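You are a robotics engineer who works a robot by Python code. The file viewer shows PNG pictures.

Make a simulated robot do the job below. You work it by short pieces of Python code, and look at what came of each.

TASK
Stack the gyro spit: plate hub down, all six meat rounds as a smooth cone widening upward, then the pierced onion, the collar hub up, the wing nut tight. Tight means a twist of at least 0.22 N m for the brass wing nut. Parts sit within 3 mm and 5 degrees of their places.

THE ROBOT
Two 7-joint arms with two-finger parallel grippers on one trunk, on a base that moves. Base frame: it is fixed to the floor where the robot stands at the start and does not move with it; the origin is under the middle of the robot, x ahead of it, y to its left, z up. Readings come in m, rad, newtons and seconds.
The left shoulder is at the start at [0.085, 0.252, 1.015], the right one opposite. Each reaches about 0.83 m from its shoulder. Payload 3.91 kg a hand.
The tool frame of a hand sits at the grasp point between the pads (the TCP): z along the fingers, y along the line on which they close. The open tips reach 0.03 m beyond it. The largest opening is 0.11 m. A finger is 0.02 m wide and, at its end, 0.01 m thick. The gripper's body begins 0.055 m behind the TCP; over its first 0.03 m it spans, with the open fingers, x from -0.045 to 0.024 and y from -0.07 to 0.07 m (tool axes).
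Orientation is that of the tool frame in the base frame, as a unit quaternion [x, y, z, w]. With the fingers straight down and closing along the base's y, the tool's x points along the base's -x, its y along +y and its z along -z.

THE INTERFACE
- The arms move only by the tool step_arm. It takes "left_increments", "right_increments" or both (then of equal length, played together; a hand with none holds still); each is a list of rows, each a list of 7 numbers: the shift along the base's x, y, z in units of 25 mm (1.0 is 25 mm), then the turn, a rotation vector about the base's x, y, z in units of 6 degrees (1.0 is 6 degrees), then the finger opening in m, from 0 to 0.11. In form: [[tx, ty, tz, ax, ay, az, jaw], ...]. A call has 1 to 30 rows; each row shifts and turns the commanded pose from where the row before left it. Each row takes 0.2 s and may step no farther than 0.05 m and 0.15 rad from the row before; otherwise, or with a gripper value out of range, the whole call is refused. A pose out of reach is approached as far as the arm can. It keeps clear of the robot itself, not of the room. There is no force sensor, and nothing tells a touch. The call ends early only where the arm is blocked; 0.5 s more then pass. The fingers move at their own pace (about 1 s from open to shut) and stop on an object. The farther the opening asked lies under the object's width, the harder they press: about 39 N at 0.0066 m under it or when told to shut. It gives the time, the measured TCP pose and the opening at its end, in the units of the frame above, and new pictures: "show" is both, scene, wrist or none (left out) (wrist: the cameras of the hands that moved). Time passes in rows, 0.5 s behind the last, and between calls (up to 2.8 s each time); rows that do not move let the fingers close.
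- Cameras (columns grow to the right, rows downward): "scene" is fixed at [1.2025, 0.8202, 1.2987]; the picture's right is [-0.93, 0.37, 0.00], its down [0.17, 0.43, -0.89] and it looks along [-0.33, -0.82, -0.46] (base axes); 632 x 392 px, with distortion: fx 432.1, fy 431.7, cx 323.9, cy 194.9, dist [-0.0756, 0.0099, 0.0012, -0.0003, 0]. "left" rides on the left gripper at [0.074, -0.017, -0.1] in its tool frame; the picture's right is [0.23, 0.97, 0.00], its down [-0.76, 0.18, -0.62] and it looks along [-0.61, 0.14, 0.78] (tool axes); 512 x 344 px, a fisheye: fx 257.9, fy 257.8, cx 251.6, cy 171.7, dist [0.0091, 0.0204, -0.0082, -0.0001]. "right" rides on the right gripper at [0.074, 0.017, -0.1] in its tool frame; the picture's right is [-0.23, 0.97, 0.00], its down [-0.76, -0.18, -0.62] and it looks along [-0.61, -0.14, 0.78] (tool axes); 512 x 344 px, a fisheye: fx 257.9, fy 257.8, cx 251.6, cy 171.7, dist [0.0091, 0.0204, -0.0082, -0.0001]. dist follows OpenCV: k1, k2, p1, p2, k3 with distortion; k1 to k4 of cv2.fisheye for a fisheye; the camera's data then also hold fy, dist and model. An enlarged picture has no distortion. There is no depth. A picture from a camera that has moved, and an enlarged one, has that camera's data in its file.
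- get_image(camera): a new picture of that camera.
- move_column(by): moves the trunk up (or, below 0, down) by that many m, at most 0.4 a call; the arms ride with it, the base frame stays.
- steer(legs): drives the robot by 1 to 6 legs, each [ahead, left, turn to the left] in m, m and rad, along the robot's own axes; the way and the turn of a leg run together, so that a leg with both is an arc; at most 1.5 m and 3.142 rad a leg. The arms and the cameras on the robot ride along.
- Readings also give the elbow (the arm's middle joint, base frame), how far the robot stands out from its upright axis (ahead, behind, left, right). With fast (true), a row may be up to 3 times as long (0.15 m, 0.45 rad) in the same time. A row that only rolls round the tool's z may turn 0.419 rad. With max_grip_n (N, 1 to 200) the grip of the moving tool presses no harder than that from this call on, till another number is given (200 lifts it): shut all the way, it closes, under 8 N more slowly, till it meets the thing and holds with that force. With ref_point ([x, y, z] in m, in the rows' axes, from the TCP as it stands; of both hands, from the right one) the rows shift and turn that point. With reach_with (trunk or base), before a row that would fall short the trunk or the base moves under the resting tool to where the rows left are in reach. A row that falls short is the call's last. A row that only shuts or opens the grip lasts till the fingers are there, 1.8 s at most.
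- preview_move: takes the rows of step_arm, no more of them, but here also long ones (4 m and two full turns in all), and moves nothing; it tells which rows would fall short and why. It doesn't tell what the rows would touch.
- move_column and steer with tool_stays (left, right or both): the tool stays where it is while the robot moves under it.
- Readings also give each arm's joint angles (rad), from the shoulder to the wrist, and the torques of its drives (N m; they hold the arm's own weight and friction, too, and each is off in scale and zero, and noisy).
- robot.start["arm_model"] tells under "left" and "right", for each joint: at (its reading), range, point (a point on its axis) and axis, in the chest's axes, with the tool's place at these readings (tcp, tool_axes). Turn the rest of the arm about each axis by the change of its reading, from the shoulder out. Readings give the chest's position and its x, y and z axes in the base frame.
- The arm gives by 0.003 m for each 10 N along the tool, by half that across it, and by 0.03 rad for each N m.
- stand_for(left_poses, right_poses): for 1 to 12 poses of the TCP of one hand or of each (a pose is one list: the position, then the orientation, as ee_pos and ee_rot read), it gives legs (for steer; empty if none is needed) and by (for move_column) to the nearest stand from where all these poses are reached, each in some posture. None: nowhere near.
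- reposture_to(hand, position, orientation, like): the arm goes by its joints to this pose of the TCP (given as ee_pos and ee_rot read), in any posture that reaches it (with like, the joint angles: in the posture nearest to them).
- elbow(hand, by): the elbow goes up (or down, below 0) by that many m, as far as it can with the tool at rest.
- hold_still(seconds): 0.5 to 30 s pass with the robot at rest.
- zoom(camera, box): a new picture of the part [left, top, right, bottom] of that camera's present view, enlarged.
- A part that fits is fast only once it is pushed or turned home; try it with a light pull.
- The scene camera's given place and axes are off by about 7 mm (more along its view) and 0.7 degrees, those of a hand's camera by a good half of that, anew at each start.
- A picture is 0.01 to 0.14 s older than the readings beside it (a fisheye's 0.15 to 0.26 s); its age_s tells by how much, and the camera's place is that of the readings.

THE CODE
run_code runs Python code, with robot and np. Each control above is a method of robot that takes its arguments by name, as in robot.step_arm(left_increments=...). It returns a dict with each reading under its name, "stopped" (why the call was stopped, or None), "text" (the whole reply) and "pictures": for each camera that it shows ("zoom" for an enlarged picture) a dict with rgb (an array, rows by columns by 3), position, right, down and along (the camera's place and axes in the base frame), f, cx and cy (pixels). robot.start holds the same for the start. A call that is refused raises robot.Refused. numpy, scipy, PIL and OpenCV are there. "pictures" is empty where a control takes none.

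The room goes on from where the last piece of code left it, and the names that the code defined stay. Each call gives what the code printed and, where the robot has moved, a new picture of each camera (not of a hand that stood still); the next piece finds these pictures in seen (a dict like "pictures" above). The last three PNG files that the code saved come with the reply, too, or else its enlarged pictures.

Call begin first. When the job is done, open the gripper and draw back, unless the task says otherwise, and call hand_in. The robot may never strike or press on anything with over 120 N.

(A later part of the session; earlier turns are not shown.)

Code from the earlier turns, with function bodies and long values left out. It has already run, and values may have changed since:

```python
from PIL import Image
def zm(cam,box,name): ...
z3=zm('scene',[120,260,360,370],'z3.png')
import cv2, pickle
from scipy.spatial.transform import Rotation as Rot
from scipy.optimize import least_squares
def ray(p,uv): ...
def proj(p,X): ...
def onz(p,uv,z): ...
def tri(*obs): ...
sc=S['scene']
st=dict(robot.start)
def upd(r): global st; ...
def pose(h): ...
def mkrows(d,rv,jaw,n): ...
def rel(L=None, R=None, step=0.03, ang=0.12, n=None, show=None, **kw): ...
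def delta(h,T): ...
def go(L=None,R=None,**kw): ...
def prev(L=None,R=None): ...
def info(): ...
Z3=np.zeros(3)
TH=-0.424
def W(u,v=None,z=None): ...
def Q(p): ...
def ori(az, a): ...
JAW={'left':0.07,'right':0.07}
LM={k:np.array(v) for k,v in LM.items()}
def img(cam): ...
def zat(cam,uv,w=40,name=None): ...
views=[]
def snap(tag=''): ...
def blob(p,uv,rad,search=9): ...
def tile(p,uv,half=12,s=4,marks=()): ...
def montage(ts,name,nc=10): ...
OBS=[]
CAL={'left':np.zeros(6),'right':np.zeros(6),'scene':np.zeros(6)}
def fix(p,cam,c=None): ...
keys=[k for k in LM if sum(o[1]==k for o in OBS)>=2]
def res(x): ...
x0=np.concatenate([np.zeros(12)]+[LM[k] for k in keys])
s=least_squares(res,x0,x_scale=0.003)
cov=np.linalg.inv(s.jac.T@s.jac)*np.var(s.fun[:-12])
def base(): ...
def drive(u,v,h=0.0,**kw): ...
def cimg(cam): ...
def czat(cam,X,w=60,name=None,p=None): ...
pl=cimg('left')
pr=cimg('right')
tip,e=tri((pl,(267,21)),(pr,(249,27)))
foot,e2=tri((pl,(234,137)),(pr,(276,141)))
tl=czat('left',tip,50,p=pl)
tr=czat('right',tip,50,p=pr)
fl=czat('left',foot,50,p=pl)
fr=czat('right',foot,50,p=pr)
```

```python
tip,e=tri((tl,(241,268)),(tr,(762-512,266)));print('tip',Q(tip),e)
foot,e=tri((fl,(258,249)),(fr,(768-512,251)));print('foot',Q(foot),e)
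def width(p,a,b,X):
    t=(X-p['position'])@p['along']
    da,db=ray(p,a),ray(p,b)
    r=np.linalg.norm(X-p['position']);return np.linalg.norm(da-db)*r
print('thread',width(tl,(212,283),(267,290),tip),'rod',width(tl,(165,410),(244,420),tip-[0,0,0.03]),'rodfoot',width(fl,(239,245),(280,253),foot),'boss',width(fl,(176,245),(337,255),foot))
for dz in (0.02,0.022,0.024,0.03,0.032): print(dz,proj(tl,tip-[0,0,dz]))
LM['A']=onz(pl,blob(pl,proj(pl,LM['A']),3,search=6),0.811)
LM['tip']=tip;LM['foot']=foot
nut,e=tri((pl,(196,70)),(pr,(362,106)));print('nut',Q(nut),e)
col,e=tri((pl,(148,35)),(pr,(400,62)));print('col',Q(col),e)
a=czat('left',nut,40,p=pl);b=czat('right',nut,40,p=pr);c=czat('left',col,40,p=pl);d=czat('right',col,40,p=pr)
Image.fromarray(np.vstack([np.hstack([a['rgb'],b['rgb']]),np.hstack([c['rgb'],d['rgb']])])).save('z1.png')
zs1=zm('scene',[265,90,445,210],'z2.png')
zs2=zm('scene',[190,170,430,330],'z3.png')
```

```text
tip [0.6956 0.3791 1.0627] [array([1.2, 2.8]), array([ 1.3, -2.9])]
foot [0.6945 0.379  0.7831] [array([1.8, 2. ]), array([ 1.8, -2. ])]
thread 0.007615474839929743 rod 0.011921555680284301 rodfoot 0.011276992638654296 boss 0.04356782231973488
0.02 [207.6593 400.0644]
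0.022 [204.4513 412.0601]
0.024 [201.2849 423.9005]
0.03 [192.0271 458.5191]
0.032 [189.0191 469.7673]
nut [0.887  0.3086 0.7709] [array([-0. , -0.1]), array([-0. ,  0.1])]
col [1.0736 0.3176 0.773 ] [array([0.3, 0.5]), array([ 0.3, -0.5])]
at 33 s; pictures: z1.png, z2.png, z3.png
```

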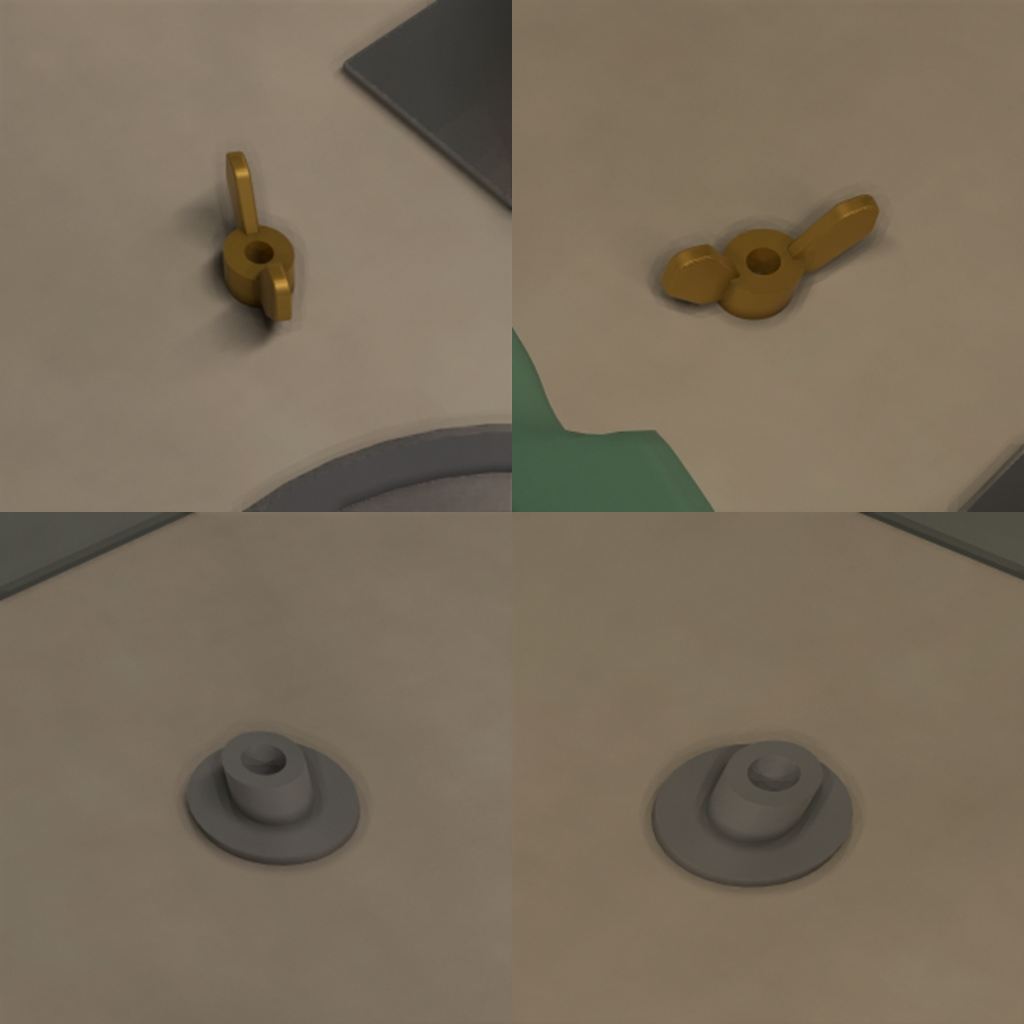

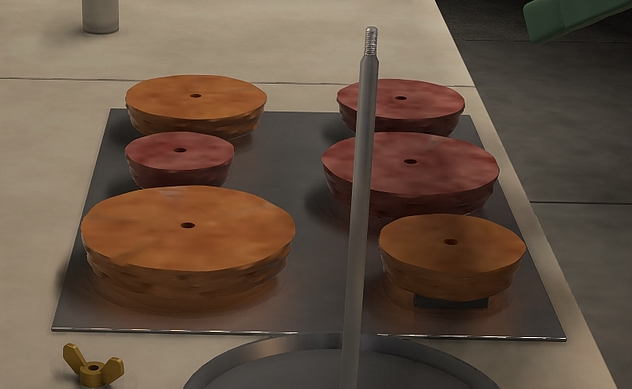

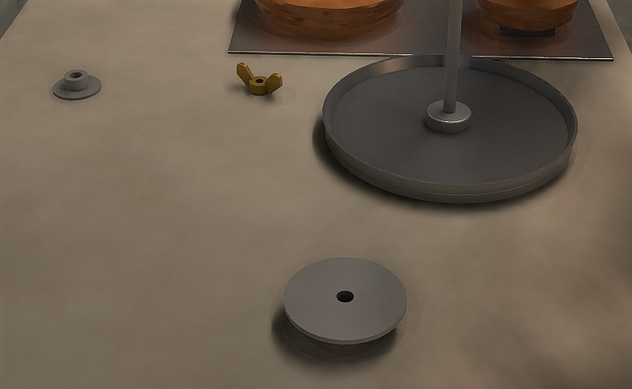

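```python
LM['nut'],e=tri((a,(259,252)),(b,(763-512,261)));print(Q(LM['nut']),e)
LM['col'],e=tri((c,(263,759-512)),(d,(773-512,773-512)));print(Q(LM['col']),e)
SO=[(zs1,'A',(451,241.5)),(zs1,'B',(410,161)),(zs1,'C',(401,98)),(zs1,'D',(188,225)),(zs1,'E',(180,150)),(zs1,'F',(195.5,95.5)),(zs1,'tip',(371.5,27.5)),(zs1,'nut',(93,367.5)),(zs2,'nut',(259,80)),(zs2,'col',(75.5,74.5)),(zs2,'foot',(449,110))]
def res(x): return np.concatenate([proj(fix(p,None,x),LM[k])-uv for p,k,uv in SO]+[x[:3]/0.007,x[3:]/0.012])
s=least_squares(res,np.zeros(6),x_scale=0.003);print(s.x,s.fun)
CAL['scene']=s.x.copy()
s1=fix(zs1,'scene');s2=fix(zs2,'scene');s3=fix(z3,'scene');scf=fix(sc,'scene')
pt,e=tri((s2,(345,296)),(pr,(229,59)));print('plate',Q(pt),e)
on,e=tri((s3,(97,197)),(pl,(16,143)));print('onion',Q(on),e)
a=czat('right',pt,60,p=pr,name='z1.png');b=czat('left',on,40,p=pl,name='z2.png');c=czat('scene',pt,70,p=scf,name='z3.png')
for k,(l,r_) in dict(A=((379,240),(526,245)),B=((321,160),(499,166)),C=((336,96),(465,101)),D=((81,228),(296,230)),E=((125,150),(235,150)),F=((125,96),(267,97))).items():
    print(k,width(s1,l,r_,LM[k]))
```

```text
[0.8883 0.3076 0.7699] [array([1.5, 2.3]), array([ 1.9, -2.4])]
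[1.0789 0.3152 0.774 ] [array([2.2, 3.7]), array([ 2.9, -3.8])]
[ 0.0004  0.0029 -0.0027 -0.0125  0.0029 -0.0138] [-0.5989 -0.6987  0.519   0.2357 -0.2842  0.2963 -0.0335  0.015   0.17   -0.3642 -0.1449  0.0214 -0.2655 -0.3851  0.3209 -0.0494  0.2469  0.4089  0.0267
 -0.279   0.1673  1.1985  0.054   0.4146 -0.3827 -1.0423  0.2414 -1.1522]
plate [0.7811 0.6442 0.7762] [array([1.4, 0.5]), array([ 0.3, -0.3])]
onion [1.045  0.741  0.7858] [array([9.7, 9.4]), array([-1.5, -3.4])]
A 0.12579886672918758
B 0.17473880322792645
C 0.14320300202284303
D 0.18983956869852303
E 0.11061717550077346
F 0.15852167334080822
at 33 s; pictures: z1.png, z2.png, z3.png
```

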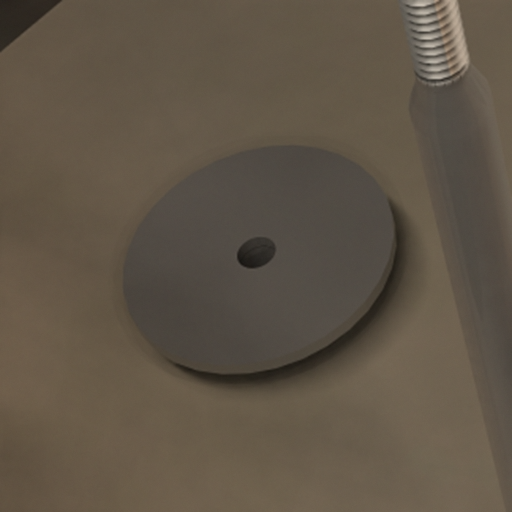

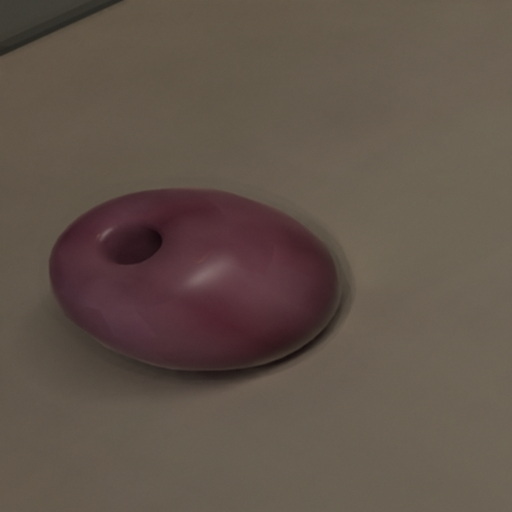

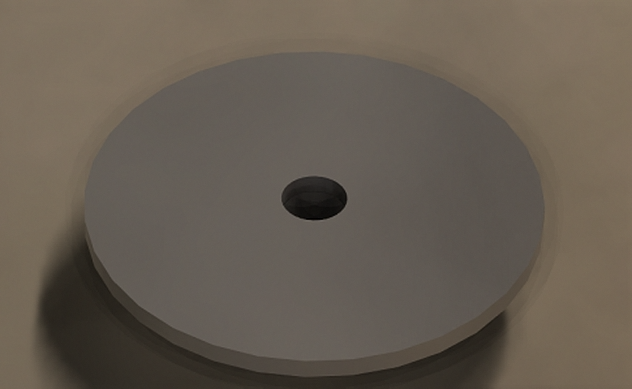

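```python
pt,e=tri((c,(314.5,198)),(a,(256.5,252)));print('plate',Q(pt),e);LM['plate']=pt
on,e=tri((s3,(97,197)),(b,(131,244)));print('onion',Q(on),e);LM['onion']=on
print('plate dia',width(c,(84,210),(545,210),pt),'hole',width(c,(281,198),(348,198),pt))
def circ(X,r,n=72):
    t=np.linspace(0,2*np.pi,n);return np.array(X)+np.stack([r*np.cos(t),r*np.sin(t),0*t],1)
def overlay(p,curves,name=None,pts=()):
    im=np.ascontiguousarray(p['rgb']).copy()
    for cv,colr in curves:
        uv=proj(p,cv);cv2.polylines(im,[np.round(uv*16).astype(np.int32)],False,colr,1,cv2.LINE_AA,4)
    for X,colr in pts:
        uv=proj(p,X);cv2.drawMarker(im,(int(round(uv[0])),int(round(uv[1]))),colr,cv2.MARKER_CROSS,9,1)
    if name: Image.fromarray(im).save(name)
    return im
G=(0,255,0);Y=(255,255,0);Cy=(0,255,255)
dz=np.array([0,0,1.])
overlay(c,[(circ(pt,0.045),G),(circ(pt-0.004*dz,0.045),Y)],'z1.png')
pA=czat('scene',LM['A']-0.02*dz,70,p=scf)
overlay(pA,[(circ(LM['A'],0.063),G),(circ(LM['A']-0.034*dz,0.055),Y)],'z2.png')
# sheet corner for table height
cL=czat('left',W(0.93,0.24,0.76),40,p=pl);cR=czat('right',W(0.93,0.24,0.76),40,p=pr)
Image.fromarray(np.hstack([cL['rgb'],cR['rgb']])).save('z3.png')
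```

```text
plate [0.7816 0.648  0.7793] [array([1.4, 0.5]), array([ 0.7, -0.7])]
onion [1.0463 0.748  0.8012] [array([-0.9, -1. ]), array([2.2, 2.6])]
plate dia 0.09180059410074447 hole 0.013373005208127233
at 33 s; pictures: z1.png, z2.png, z3.png
```

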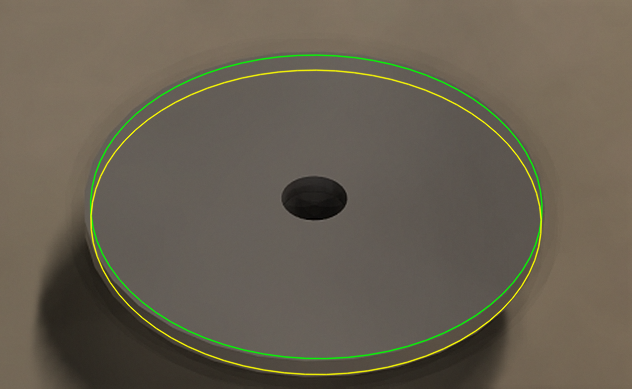

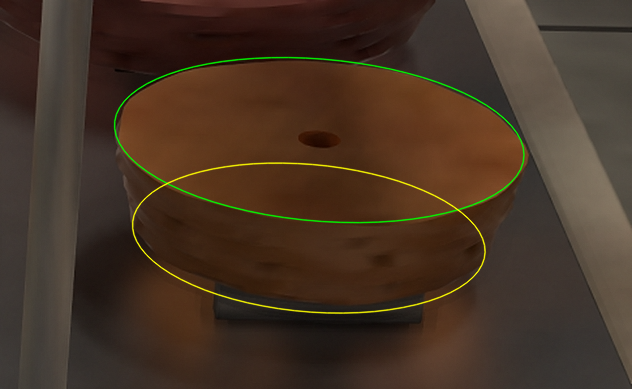

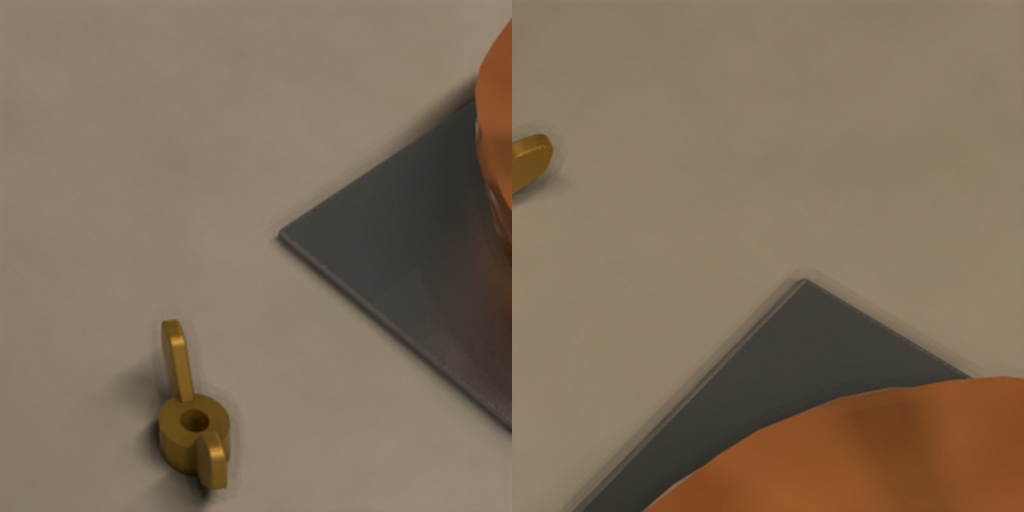

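```python
x,e=tri((cL,(281,232)),(cR,(805-512,281)));print('sheet corner top',Q(x),e)
JAW['left']=0.11
Rp=ori(-25,30)
def tcp_for(X,Rm,off): return np.array(X)-Rm@np.array(off)
Pg=tcp_for(LM['plate']-0.002*dz+0.003*dz,Rp,[0,0,0.02])
print(Q(Pg))
T1=(W(0.66,0.66,1.05),Rp);T2=(Pg+0.07*dz,Rp)
print(prev(T1));go(T1);print(prev(T2));go(T2);info()
pl=cimg('left');print(proj(pl,LM['plate']))
a=czat('left',LM['plate'],170,p=pl);overlay(a,[(circ(LM['plate'],0.046),G),(circ(LM['plate'],0.0067),G)],'z1.png')
b=czat('scene',pose('left')[0],260,p=scf,name='z2.png')
```

```text
sheet corner top [0.9332 0.2267 0.7608] [array([1.1, 2. ]), array([ 2. , -2.2])]
[0.7659 0.6554 0.7903]
every row is in reach
every row is in reach
time 36.4
left_ee_pos [0.9677, 0.2822, 0.8615]
left_ee_rot [0.786, -0.364, 0.455, 0.207]
left_finger_gap 0.1098
left_joint angles [1.932, 1.108, -1.477, 1.943, -2.37, 0.586, 0.773]
left_joint torques [17.61, 1.15, 12.14, 2.06, -0.19, -0.97, -0.05]
left_elbow [0.7398, 0.6895, 0.9807]
right_ee_pos [0.6205, -0.0299, 1.1288]
right_ee_rot [0.836, 0.23, 0.48, -0.132]
right_finger_gap 0.07
right_joint angles [2.443, 1.155, -1.136, 2.215, -1.283, 1.009, 0.262]
right_joint torques [11.41, -2.9, 6.07, -3.31, -0.1, -0.97, -0.12]
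right_elbow [0.2721, -0.2856, 1.0748]
robot x, y, heading [0.2882, 0.306, -0.427]
stands out [0.686, 0.318, 0.606, 0.618]
chest position [0.3464, 0.2781, 1.0322]
trunk travel left (down, up) [-0.279, 0.236]
[238.1426 181.7391]
at 36 s; pictures: scene, left, z1.png, z2.png
```

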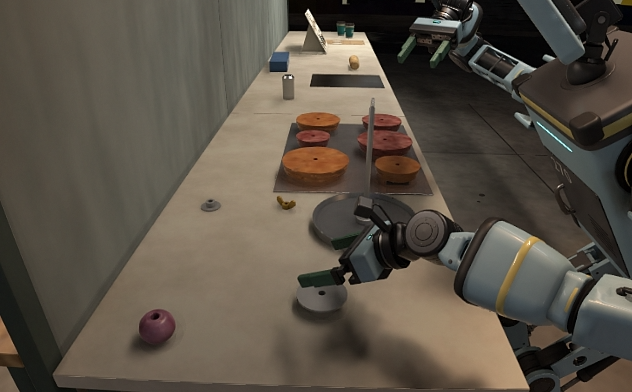

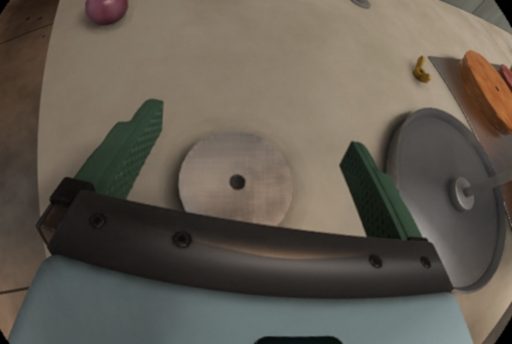

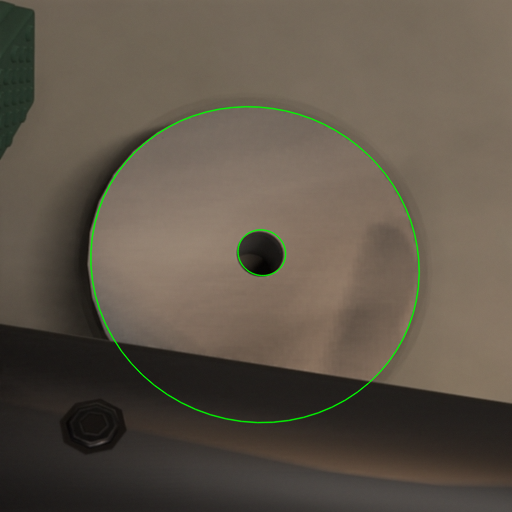

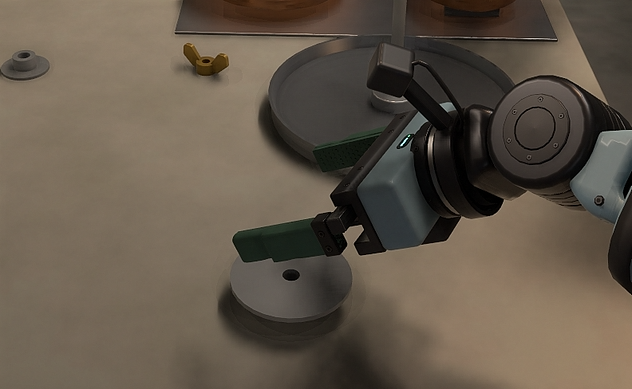

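```python
go((Pg+0.02*dz,Rp),step=0.015);go((Pg,Rp),step=0.006)
info()
def finger_curves(h,gap=None):
    p,Rm=pose(h);g=(st[h+'_finger_gap'] if gap is None else gap)/2;o=[]
    for s in (1,-1):
        o.append((p+np.array([[0.01,s*g,-0.03],[0.01,s*g,0.03],[-0.01,s*g,0.03],[-0.01,s*g,-0.03]])@Rm.T,Cy))
        o.append((p+np.array([[0.01,s*g,0.03],[0.01,s*(g+.01),0.03],[-0.01,s*(g+.01),0.03],[-0.01,s*g,0.03]])@Rm.T,Cy))
    return o
pl=cimg('left')
a=czat('left',LM['plate'],260,p=pl);overlay(a,[(circ(LM['plate'],0.046),G),(circ(LM['plate'],0.0067),G)]+finger_curves('left'),'z1.png')
b=czat('scene',pose('left')[0],130,p=scf);overlay(b,finger_curves('left'),'z2.png')
```

```text
time 38.9
left_ee_pos [0.9679, 0.2818, 0.7905]
left_ee_rot [0.786, -0.363, 0.455, 0.207]
left_finger_gap 0.1098
left_joint angles [1.77, 1.077, -1.442, 1.892, -2.569, 0.515, 0.867]
left_joint torques [17.46, 2.75, 12.59, 2.33, -0.22, -0.67, -0.03]
left_elbow [0.738, 0.685, 0.9428]
right_ee_pos [0.6207, -0.0298, 1.1288]
right_ee_rot [0.836, 0.23, 0.48, -0.132]
right_finger_gap 0.07
right_joint angles [2.485, 1.148, -1.143, 2.199, -1.264, 1.021, 0.264]
right_joint torques [11.05, -3.09, 5.77, -3.3, -0.21, -0.99, -0.07]
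right_elbow [0.275, -0.2871, 1.0734]
robot x, y, heading [0.2883, 0.306, -0.427]
stands out [0.686, 0.319, 0.601, 0.617]
chest position [0.3479, 0.2785, 1.025]
trunk travel left (down, up) [-0.275, 0.239]
at 39 s; pictures: scene, left, z1.png, z2.png
```

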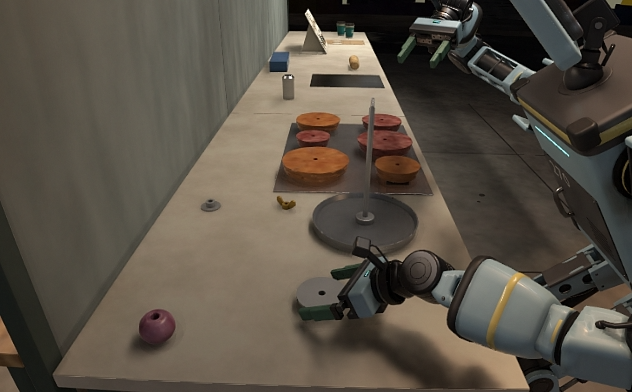

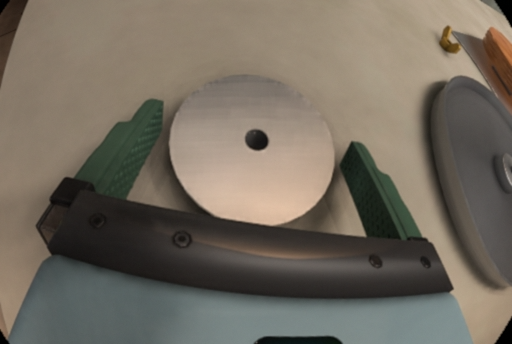

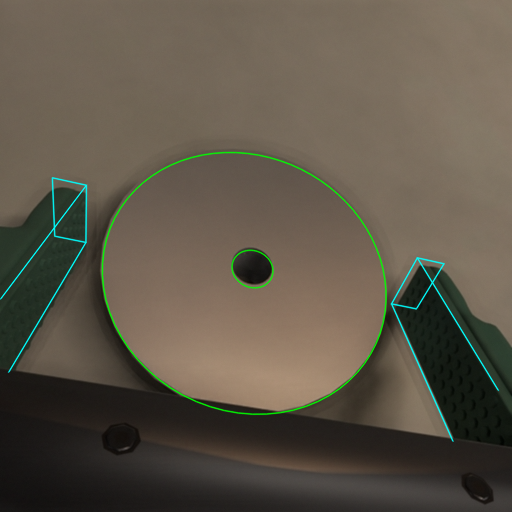

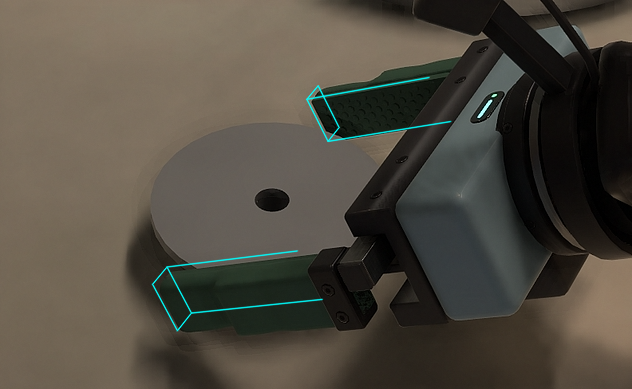

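```python
def grip(h,w,n=1,**kw):
    JAW[h]=w
    return upd(robot.step_arm(**{h+'_increments':[[0,0,0,0,0,0,w]]*n},**kw))
grip('left',0.098,2)
grip('left',0.0,4,max_grip_n=30);print(st['left_finger_gap'],pose('left')[0])
rel((0.05*dz,Z3),step=0.008);print(st['left_finger_gap'])
def to_tool(h,X): p,Rm=pose(h);return (np.array(X)-p)@Rm
def from_tool(h,x): p,Rm=pose(h);return p+np.array(x)@Rm.T
off_plate=(LM['plate']-Pg)@Rp
X=from_tool('left',off_plate)
pl=cimg('left')
a=czat('left',X,200,p=pl);overlay(a,[(circ(X,0.046),G),(circ(X,0.0067),G)],'z1.png')
b=czat('scene',X,100,p=scf);overlay(b,[(circ(X,0.046),G),(circ(X,0.0067),G)],'z2.png')
```

```text
0.0905 [0.9678 0.2822 0.7908]
0.0905
at 43 s; pictures: scene, left, z1.png, z2.png
```

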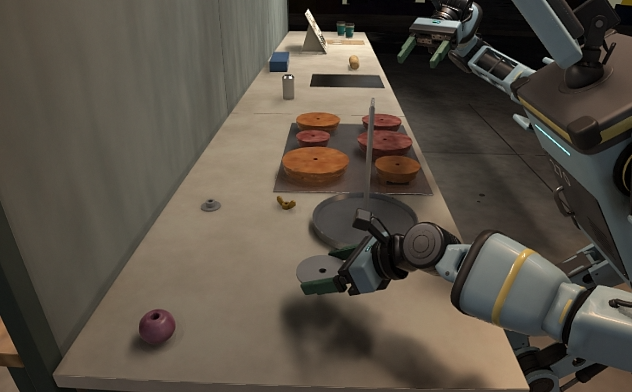

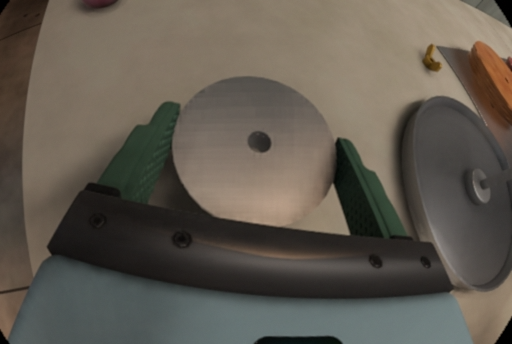

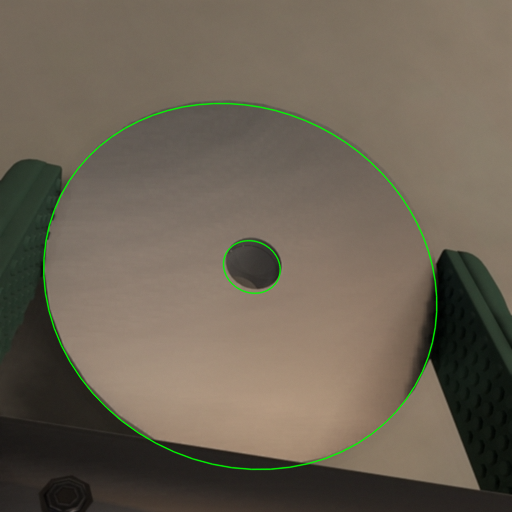

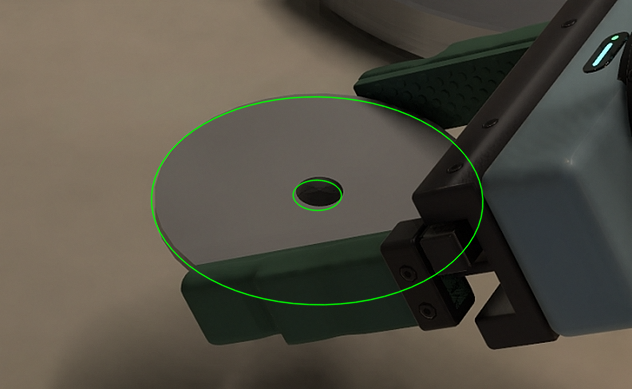

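```python
TRv=(W(0.60,0.16,1.05),ori(62,-3));print(prev(None,TRv));go(None,TRv)
p,_=pose('left');go((np.array([p[0],p[1],1.125]),Rp))
X=LM['tip']+0.042*dz
T=(tcp_for(X,Rp,off_plate),Rp);print(prev(T));go(T,step=0.02)
info()
X=from_tool('left',off_plate);print(Q(X))
def vline(X,a,b): return np.array([X+a*dz,X+b*dz])
cv=[(circ(X,0.046),G),(circ(X,0.0067),G),(circ(X-0.021*dz,0.0067),G),(circ(LM['tip'],0.003),Y),(vline(LM['tip'],0,-0.05),Y)]
a=czat('left',X,120);overlay(a,cv,'z1.png')
b=czat('scene',X-0.02*dz,80,p=scf);overlay(b,cv,'z2.png')
c=czat('right',X-0.02*dz,100);overlay(c,cv,'z3.png')
```

```text
every row is in reach
every row is in reach
time 50.3
left_ee_pos [0.7787, 0.0741, 1.1149]
left_ee_rot [0.788, -0.36, 0.455, 0.208]
left_finger_gap 0.0905
left_joint angles [2.567, 0.417, -1.37, 1.929, -2.066, 1.326, 1.189]
left_joint torques [21.28, 0.19, 13.26, -1.63, -0.75, -0.98, -0.09]
left_elbow [0.7778, 0.4784, 1.1395]
right_ee_pos [0.6143, -0.1007, 1.0507]
right_ee_rot [0.651, 0.219, 0.689, -0.233]
right_finger_gap 0.07
right_joint angles [1.707, 1.517, -0.99, 2.25, -0.054, 0.354, -1.44]
right_joint torques [8.42, 5.04, 7.31, -0.8, 0.32, -0.2, -0.12]
right_elbow [0.1636, -0.2763, 1.0069]
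robot x, y, heading [0.2883, 0.306, -0.427]
stands out [0.597, 0.319, 0.424, 0.652]
chest position [0.3487, 0.278, 1.0245]
trunk travel left (down, up) [-0.275, 0.239]
[0.695  0.3806 1.1039]
at 50 s; pictures: scene, right, left, z1.png, z2.png, z3.png
```

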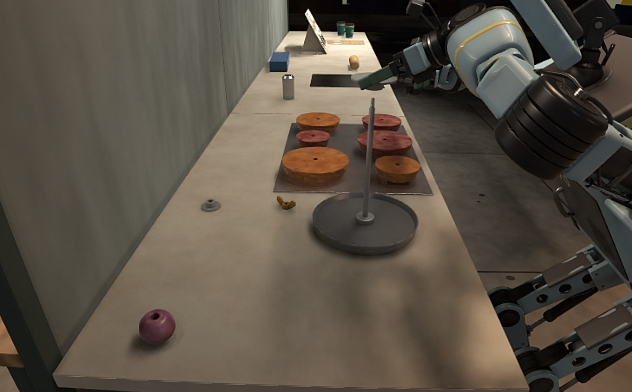

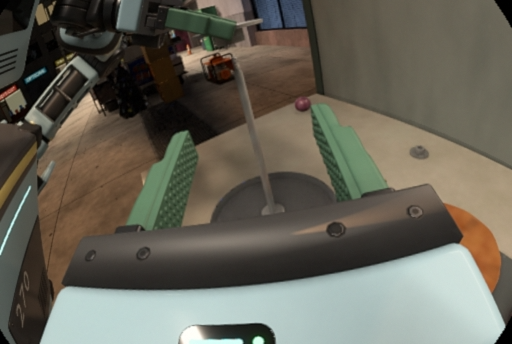

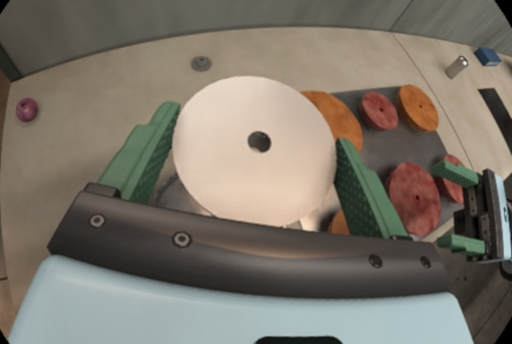

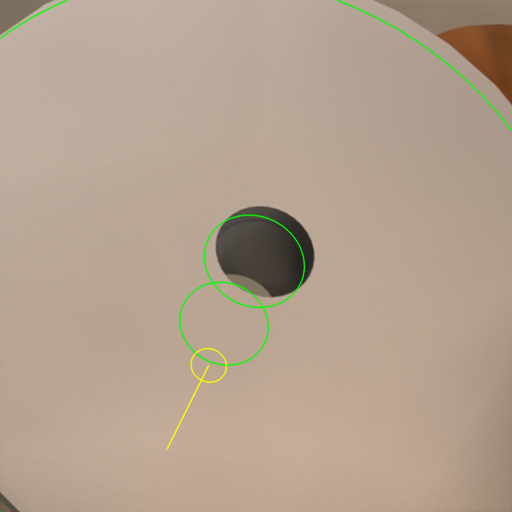

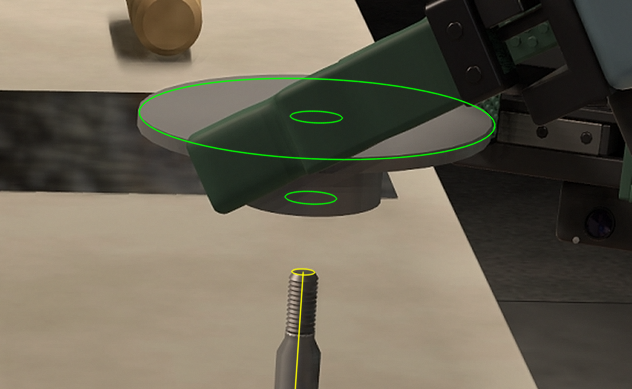

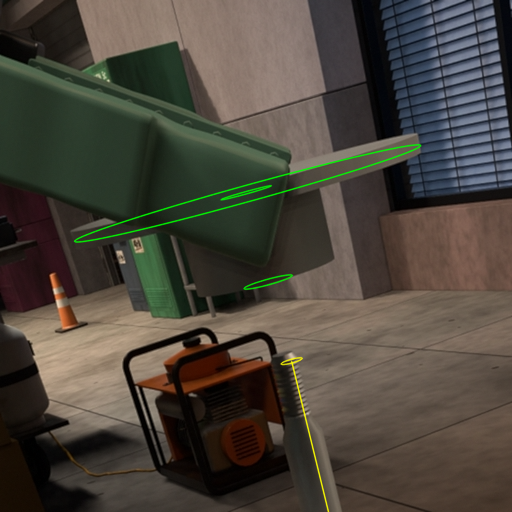

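```python
def settle(t=1.0): return upd(robot.hold_still(seconds=t))
print(pose('left')[0]);settle();print(pose('left')[0],st['left_ee_rot'])
r=robot.get_image(camera='left');print([k for k in r.keys()][:8],r.get('left_ee_pos'))
X=from_tool('left',off_plate);print(Q(X))
cv=[(circ(X,0.046),G),(circ(X,0.0067),G),(circ(X-0.02*dz,0.018),G),(circ(LM['tip'],0.003),Y),(vline(LM['tip'],0,-0.05),Y)]
a=czat('left',X,120);overlay(a,cv,'z1.png')
c=czat('right',X-0.02*dz,100);overlay(c,cv,'z3.png')
```

```text
[0.7787 0.0741 1.1149]
[0.7789 0.0742 1.1148] [0.787, -0.361, 0.455, 0.208]
['stopped', 'text', 'taken', 'pictures'] None
[0.6951 0.3808 1.1038]
at 51 s; pictures: scene, z1.png, z3.png
```

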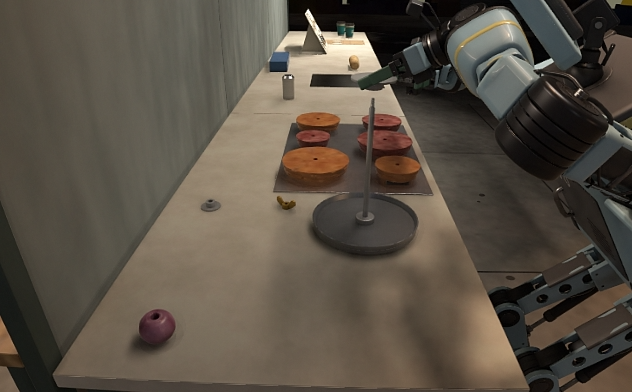

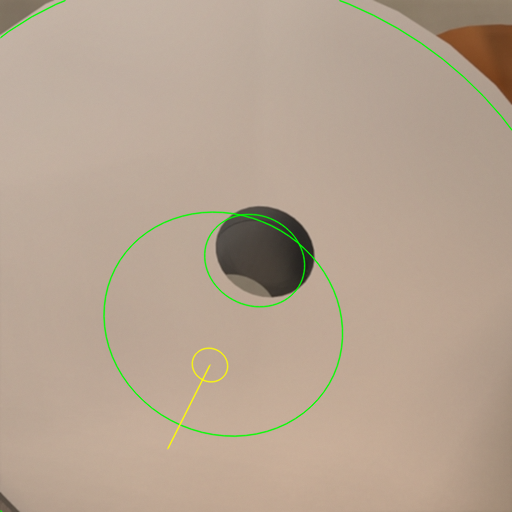

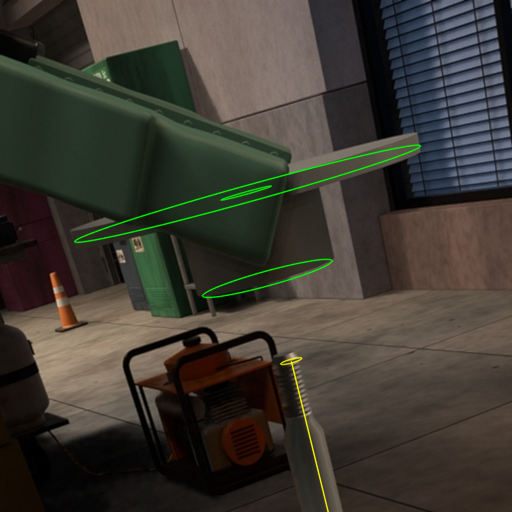

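```python
def camtool(p,ps):
    M=np.stack([p['right'],p['down'],p['along']],1)
    return (p['position']-ps[0])@ps[1],Rot.from_matrix(ps[1].T@M).as_rotvec()
for v in views: print(v['cam'],*camtool(v['p'],v['pose']))
for h in ('left','right'): print(h,*camtool(img(h),pose(h)))
print({k:v for k,v in a.items() if k!='rgb'})
p=cimg('left');print(proj(p,X))
print(Q(onz(a,(265,251.5),X[2])),Q(X),Q(LM['tip']))
```

```text
left [ 0.0719 -0.0168 -0.1005] [-0.5661 -0.4513  1.2879]
right [ 0.0743  0.0176 -0.1017] [-0.4799 -0.6016  1.7225]
left [ 0.0733 -0.0167 -0.0995] [-0.5649 -0.4507  1.2899]
right [ 0.0739  0.0174 -0.0983] [-0.4813 -0.6011  1.722 ]
left [ 0.0744 -0.0171 -0.1007] [-0.567  -0.4471  1.2871]
right [ 0.073   0.0153 -0.1   ] [-0.4813 -0.6001  1.7255]
left [ 0.0728 -0.017  -0.0996] [-0.5681 -0.4497  1.2888]
right [ 0.0734  0.0159 -0.1002] [-0.4773 -0.6033  1.7205]
left [ 0.0725 -0.017  -0.0998] [-0.5659 -0.4502  1.2858]
right [ 0.0724  0.0155 -0.1006] [-0.4753 -0.6019  1.7222]
left [ 0.0728 -0.017  -0.1008] [-0.5704 -0.4499  1.286 ]
right [ 0.0742  0.0158 -0.1018] [-0.4797 -0.6028  1.7242]
left [ 0.0743 -0.0159 -0.1002] [-0.5663 -0.4512  1.2883]
right [ 0.0752  0.0169 -0.1012] [-0.4801 -0.6036  1.7255]
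left [ 0.0747 -0.0168 -0.0995] [-0.5686 -0.4513  1.2862]
right [ 0.0741  0.0167 -0.1013] [-0.474  -0.605   1.7226]
{'position': array([0.7624, 0.1236, 1.2249]), 'right': array([-0.6615, -0.7235,  0.1972]), 'down': array([-0.7375,  0.58  , -0.346 ]), 'along': array([ 0.136 , -0.3743, -0.9173]), 'f': 1055.7, 'cx': 232.0, 'cy': 372.9, 'age_s': 0.186}
[257.0992 144.0772]
[0.6959 0.379  1.1038] [0.6951 0.3808 1.1038] [0.6956 0.3791 1.0627]
at 51 s; pictures: none, as the robot has not moved
```

```python
rel((-0.036*dz,Z3),step=0.005);settle(0.5)
print(Q(from_tool('left',off_plate)),st['left_joint torques'])
X=from_tool('left',off_plate)
a=czat('left',X,120,name='z1.png')
b=czat('scene',X-0.02*dz,80,p=scf);overlay(b,[(circ(LM['tip'],0.003),Y),(vline(LM['tip'],0,-0.05),Y)],'z2.png')
```

```text
[0.6954 0.3797 1.0671] [22.49, -0.9, 12.89, -1.05, -0.88, -0.73, -0.06]
at 54 s; pictures: scene, left, z1.png, z2.png
```

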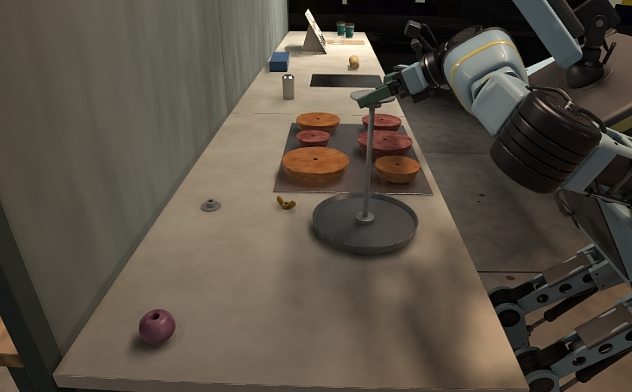

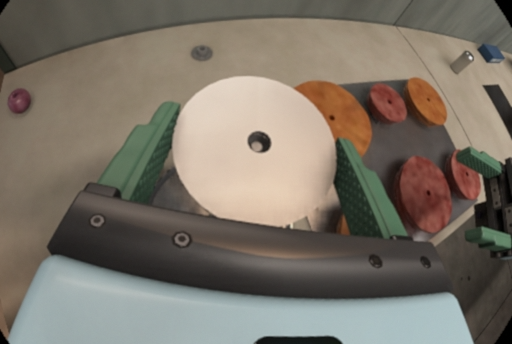

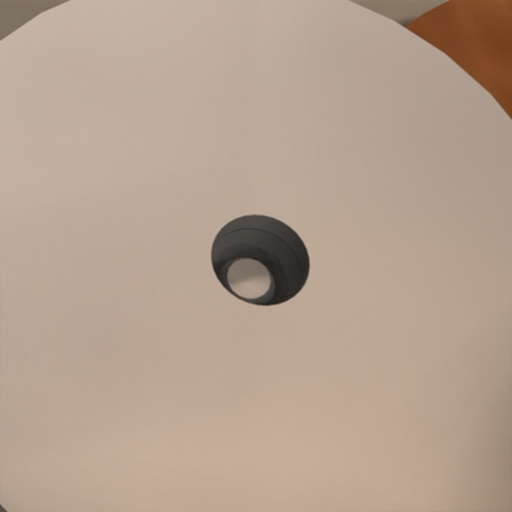

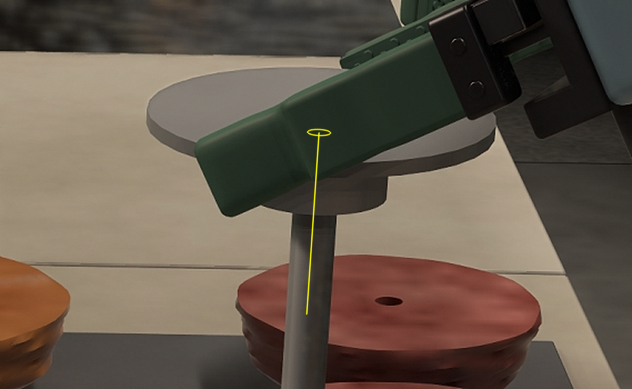

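```python
p,_=pose('left');print(prev((p-0.26*dz,None)))
for d in (0.03,0.05,0.06,0.06,0.05):
    p0=pose('left')[0]
    r=rel((-d*dz,Z3),step=0.007)
    p1=pose('left')[0];print(p1-p0,Q(from_tool('left',off_plate)),st['left_joint torques'],st['left_finger_gap'])
    if r['stopped'] or abs(p1[2]-p0[2]+d)>0.003: break
settle(0.5)
X=from_tool('left',off_plate);print(Q(X))
a=czat('left',X,120,name='z1.png')
b=czat('scene',X-0.02*dz,100,p=scf,name='z2.png')
```

```text
every row is in reach
[-0.001   0.0007 -0.0285] [0.6942 0.3799 1.0386] [21.29, -1.38, 12.75, -1.26, -0.88, -0.79, 0.04] 0.0905
[ 0.0015 -0.0016 -0.0509] [0.6962 0.3791 0.9877] [22.59, -1.0, 13.83, -0.79, -0.75, -0.54, -0.03] 0.0905
[ 0.0001 -0.0002 -0.0585] [0.6964 0.3789 0.9292] [22.48, -1.45, 13.58, 0.1, -0.91, -0.5, -0.05] 0.0905
[-0.001   0.0009 -0.0618] [0.6951 0.3794 0.8673] [23.06, -2.34, 13.5, 1.14, -0.79, -0.21, 0.0] 0.0905
[ 0.0006 -0.0009 -0.0497] [0.696  0.3788 0.8176] [23.12, -1.98, 13.81, 1.7, -0.85, -0.25, -0.1] 0.0905
[0.696  0.3788 0.818 ]
at 65 s; pictures: scene, left, z1.png, z2.png
```

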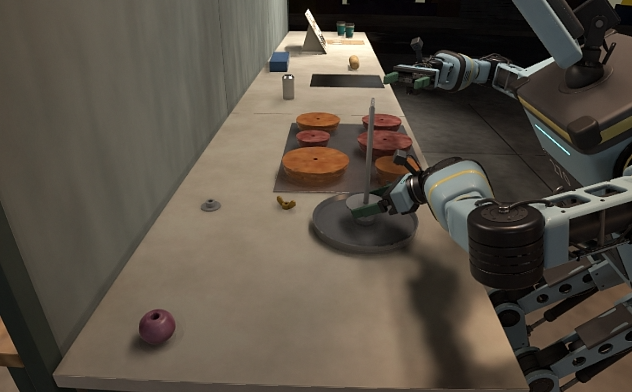

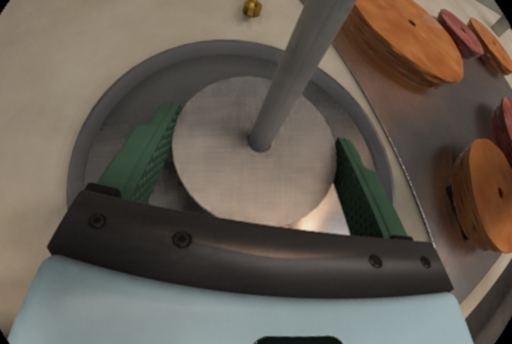

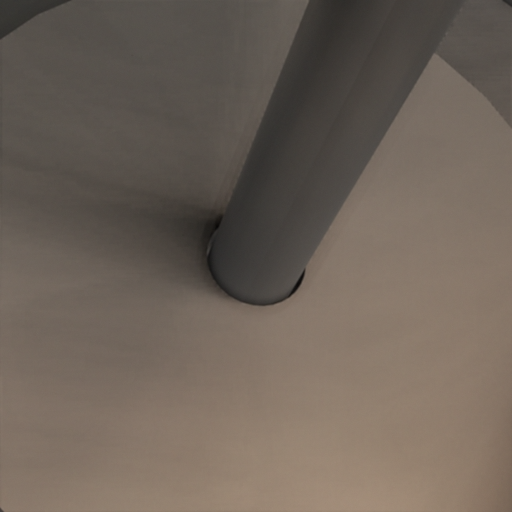

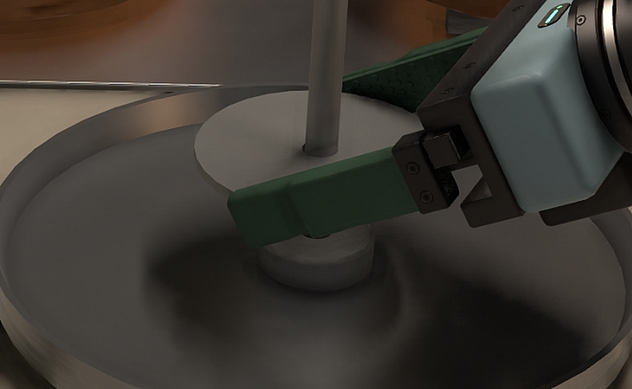

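```python
rel((-0.0145*dz,Z3),step=0.004);settle(0.5)
print(Q(from_tool('left',off_plate)),st['left_joint torques'])
grip('left',0.11,3)
rel((0.03*dz,Z3),step=0.01)
rel((W(-0.05,0.025,0.03),Z3),step=0.015);settle(0.5)
AX=W(0.6953,0.379,0)
X=AX+0.803*dz
b=czat('scene',X-0.01*dz,70,p=scf);overlay(b,[(circ(X,0.046),G)],'z2.png')
a=czat('left',X,160);overlay(a,[(circ(X,0.046),G)],'z1.png')
```

```text
[0.6959 0.3793 0.8055] [19.46, -1.48, 10.85, 1.73, -0.34, 0.05, 0.03]
at 70 s; pictures: scene, left, z2.png, z1.png
```

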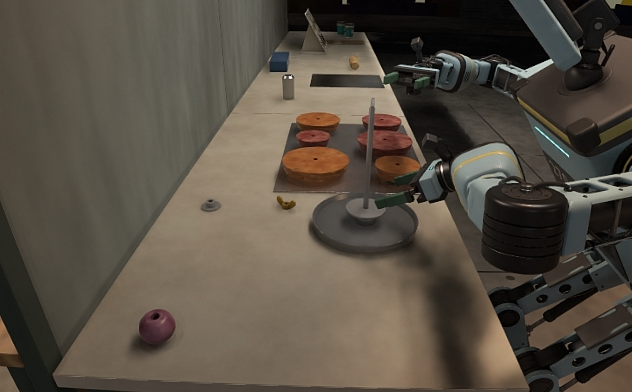

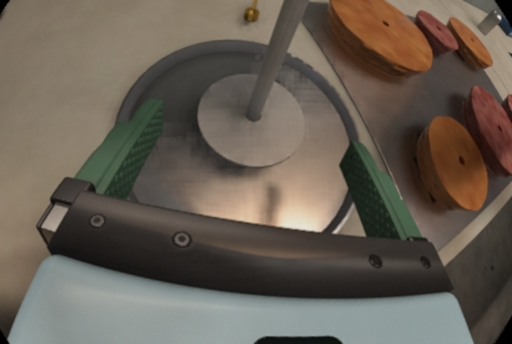

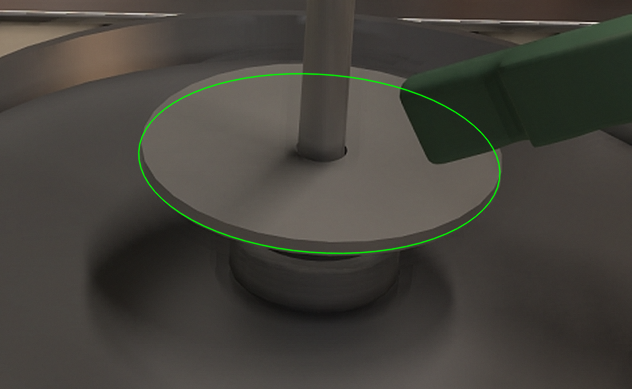

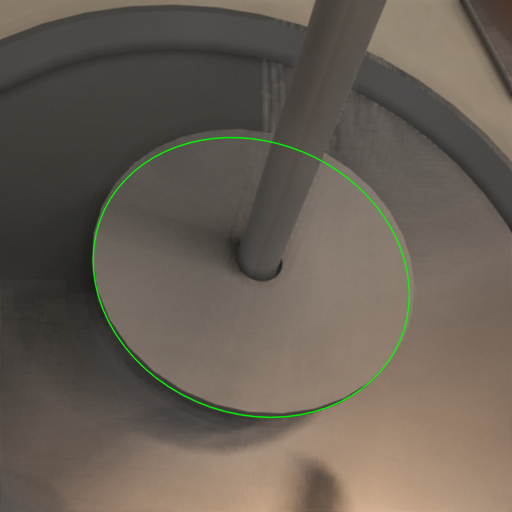

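```python
go((W(0.58,0.52,1.0),ori(-50,40)),step=0.03)
go((W(0.50,0.51,1.15),ori(-90,50)),(W(0.50,0.28,1.15),ori(90,50)))
settle(0.5)
pl=cimg('left');pr=cimg('right')
a=zat('left',(330,150),240);b=zat('right',(170,150),240)
a=fix(a,'left');b=fix(b,'right')
Image.fromarray(np.hstack([a['rgb'],b['rgb']])).save('z1.png')
for uv in ((522,391),(434,180),(54,376)): print(Q(onz(scf,uv,0.758)))
info()
```

```text
[0.4785 0.8253 0.758 ]
[0.4848 0.1202 0.758 ]
[1.176  0.8421 0.758 ]
time 74.6
left_ee_pos [0.6651, 0.2573, 1.1482]
left_ee_rot [-0.509, 0.792, -0.185, -0.282]
left_finger_gap 0.1098
left_joint angles [2.656, 0.866, -1.196, 2.005, -0.784, 1.375, -0.183]
left_joint torques [15.04, -3.84, 8.3, -1.91, 0.18, -1.0, -0.06]
left_elbow [0.7514, 0.6271, 1.1362]
right_ee_pos [0.5713, 0.049, 1.1487]
right_ee_rot [0.789, 0.511, 0.286, -0.184]
right_finger_gap 0.07
right_joint angles [2.532, 0.831, -1.038, 1.995, -0.84, 1.454, -0.129]
right_joint torques [12.01, -1.55, 5.33, -3.47, 0.07, -0.82, -0.15]
right_elbow [0.3681, -0.2584, 1.1162]
robot x, y, heading [0.2883, 0.306, -0.427]
stands out [0.436, 0.319, 0.561, 0.556]
chest position [0.3482, 0.2784, 1.0285]
trunk travel left (down, up) [-0.275, 0.239]
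at 75 s; pictures: scene, right, left, z1.png
```

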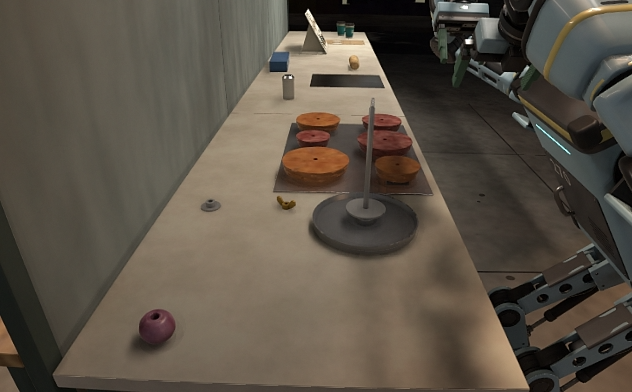

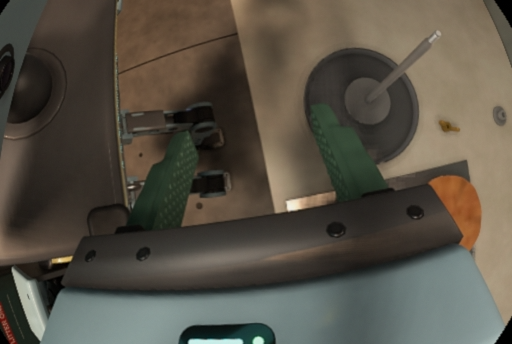

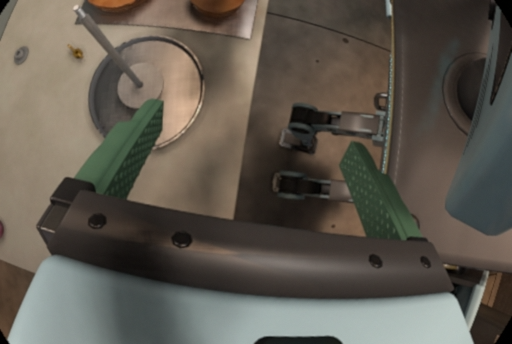

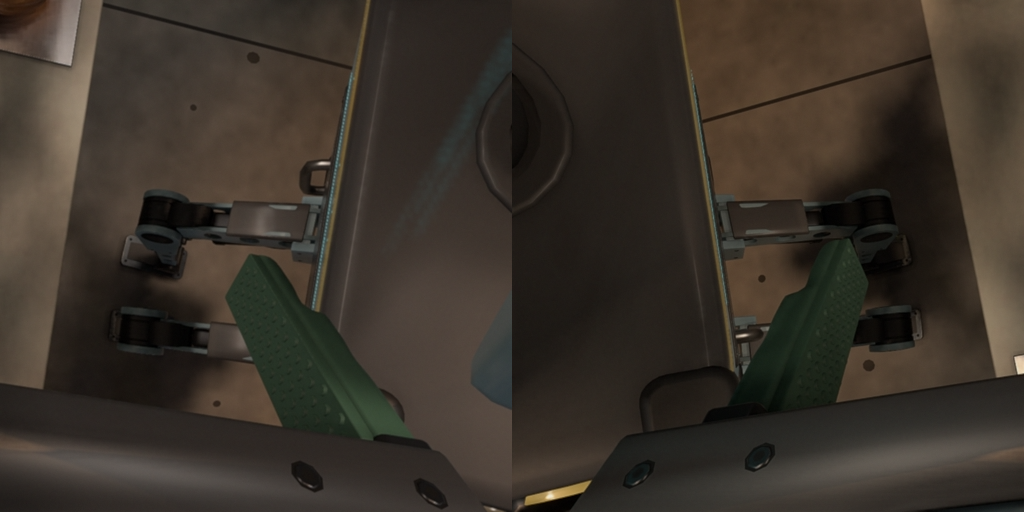

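```python
print('right knee',Q(tri((a,(140,210)),(b,(912-512,328)))[0]),'left knee',Q(tri((a,(119,330)),(b,(895-512,210)))[0]))
print('toe',Q(tri((a,(123,252)),(b,(921-512,325)))[0]))
print('edge',Q(onz(a,(80,150),0.758)),Q(onz(b,(950-512,150),0.758)))
print('chest',Q(onz(a,(330,220),1.0)),Q(onz(b,(712-512,220),1.0)))
print(base())
```

```text
right knee [0.3042 0.2721 0.4209] left knee [0.3056 0.52   0.4148]
toe [ 0.214   0.2769 -0.0549]
edge [0.4763 0.3143 0.758 ] [0.4733 0.4788 0.758 ]
chest [0.3193 0.4182 1.    ] [0.3211 0.3705 1.    ]
[ 0.1369  0.3975 -0.003 ]
at 75 s; pictures: none, as the robot has not moved
```

```python
RT=dict(E=0.0555,A=0.063,C=0.0715,F=0.0793,B=0.0874,D=0.095)
def two(c,k,s,a=50,g=0.06,phi=0,d=0.017,up=0):
    r=RT[k]-0.008*d/0.032
    o=[]
    for az in (-90+phi,90+phi):
        Rm=ori(az,a);h=W(np.cos(np.radians(az)),np.sin(np.radians(az)),0)
        ct=np.array(c)-h*(np.sqrt(r*r-g*g/4)-s)+(up-d)*dz
        o.append((ct-Rm@np.array([0.01,0,0.03]),Rm))
    return o
JAW={'left':0.06,'right':0.06}
upd(robot.step_arm(left_increments=[[0]*6+[0.06]]*3,right_increments=[[0]*6+[0.06]]*3,max_grip_n=200))
drive(0.16,-0.10);drive(0.22,-0.10)
T=two(LM['E'],'E',-0.012,up=0.25);print(prev(*T));go(*T)
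print(Q(st['left_elbow']),Q(st['right_elbow']))
T=two(LM['E'],'E',-0.012,up=0.07);print(prev(*T));info()
```

```text
base [ 0.158  -0.0989  0.001 ]
base [ 0.2191 -0.0988 -0.005 ]
every row is in reach
left off [ 0.0025 -0.0008 -0.0016] [ 0.0019 -0.0013  0.0069]
[0.6011 0.2826 1.0879] [ 0.6192 -0.4395  1.0802]
every row is in reach
time 84.4
left_ee_pos [0.7721, -0.34, 1.0621]
left_ee_rot [-0.507, 0.791, -0.185, -0.289]
left_finger_gap 0.0602
left_joint angles [2.382, 0.489, -1.321, 1.126, -1.014, 1.497, -0.824]
left_joint torques [25.87, -2.06, 10.1, 1.21, 0.35, -0.77, 0.0]
left_elbow [0.6642, 0.0103, 1.0879]
right_ee_pos [0.7081, -0.4869, 1.0608]
right_ee_rot [0.789, 0.512, 0.285, -0.185]
right_finger_gap 0.0601
right_joint angles [2.334, 0.346, -1.213, 1.073, -1.14, 1.506, -0.744]
right_joint torques [21.23, -0.06, 6.72, 0.7, 0.31, -0.65, -0.01]
right_elbow [0.3836, -0.6553, 1.0802]
robot x, y, heading [0.1593, -0.1803, -0.429]
stands out [0.684, 0.318, 0.458, 0.417]
chest position [0.2198, -0.209, 1.0293]
trunk travel left (down, up) [-0.277, 0.238]
at 84 s; pictures: scene, right, left
```

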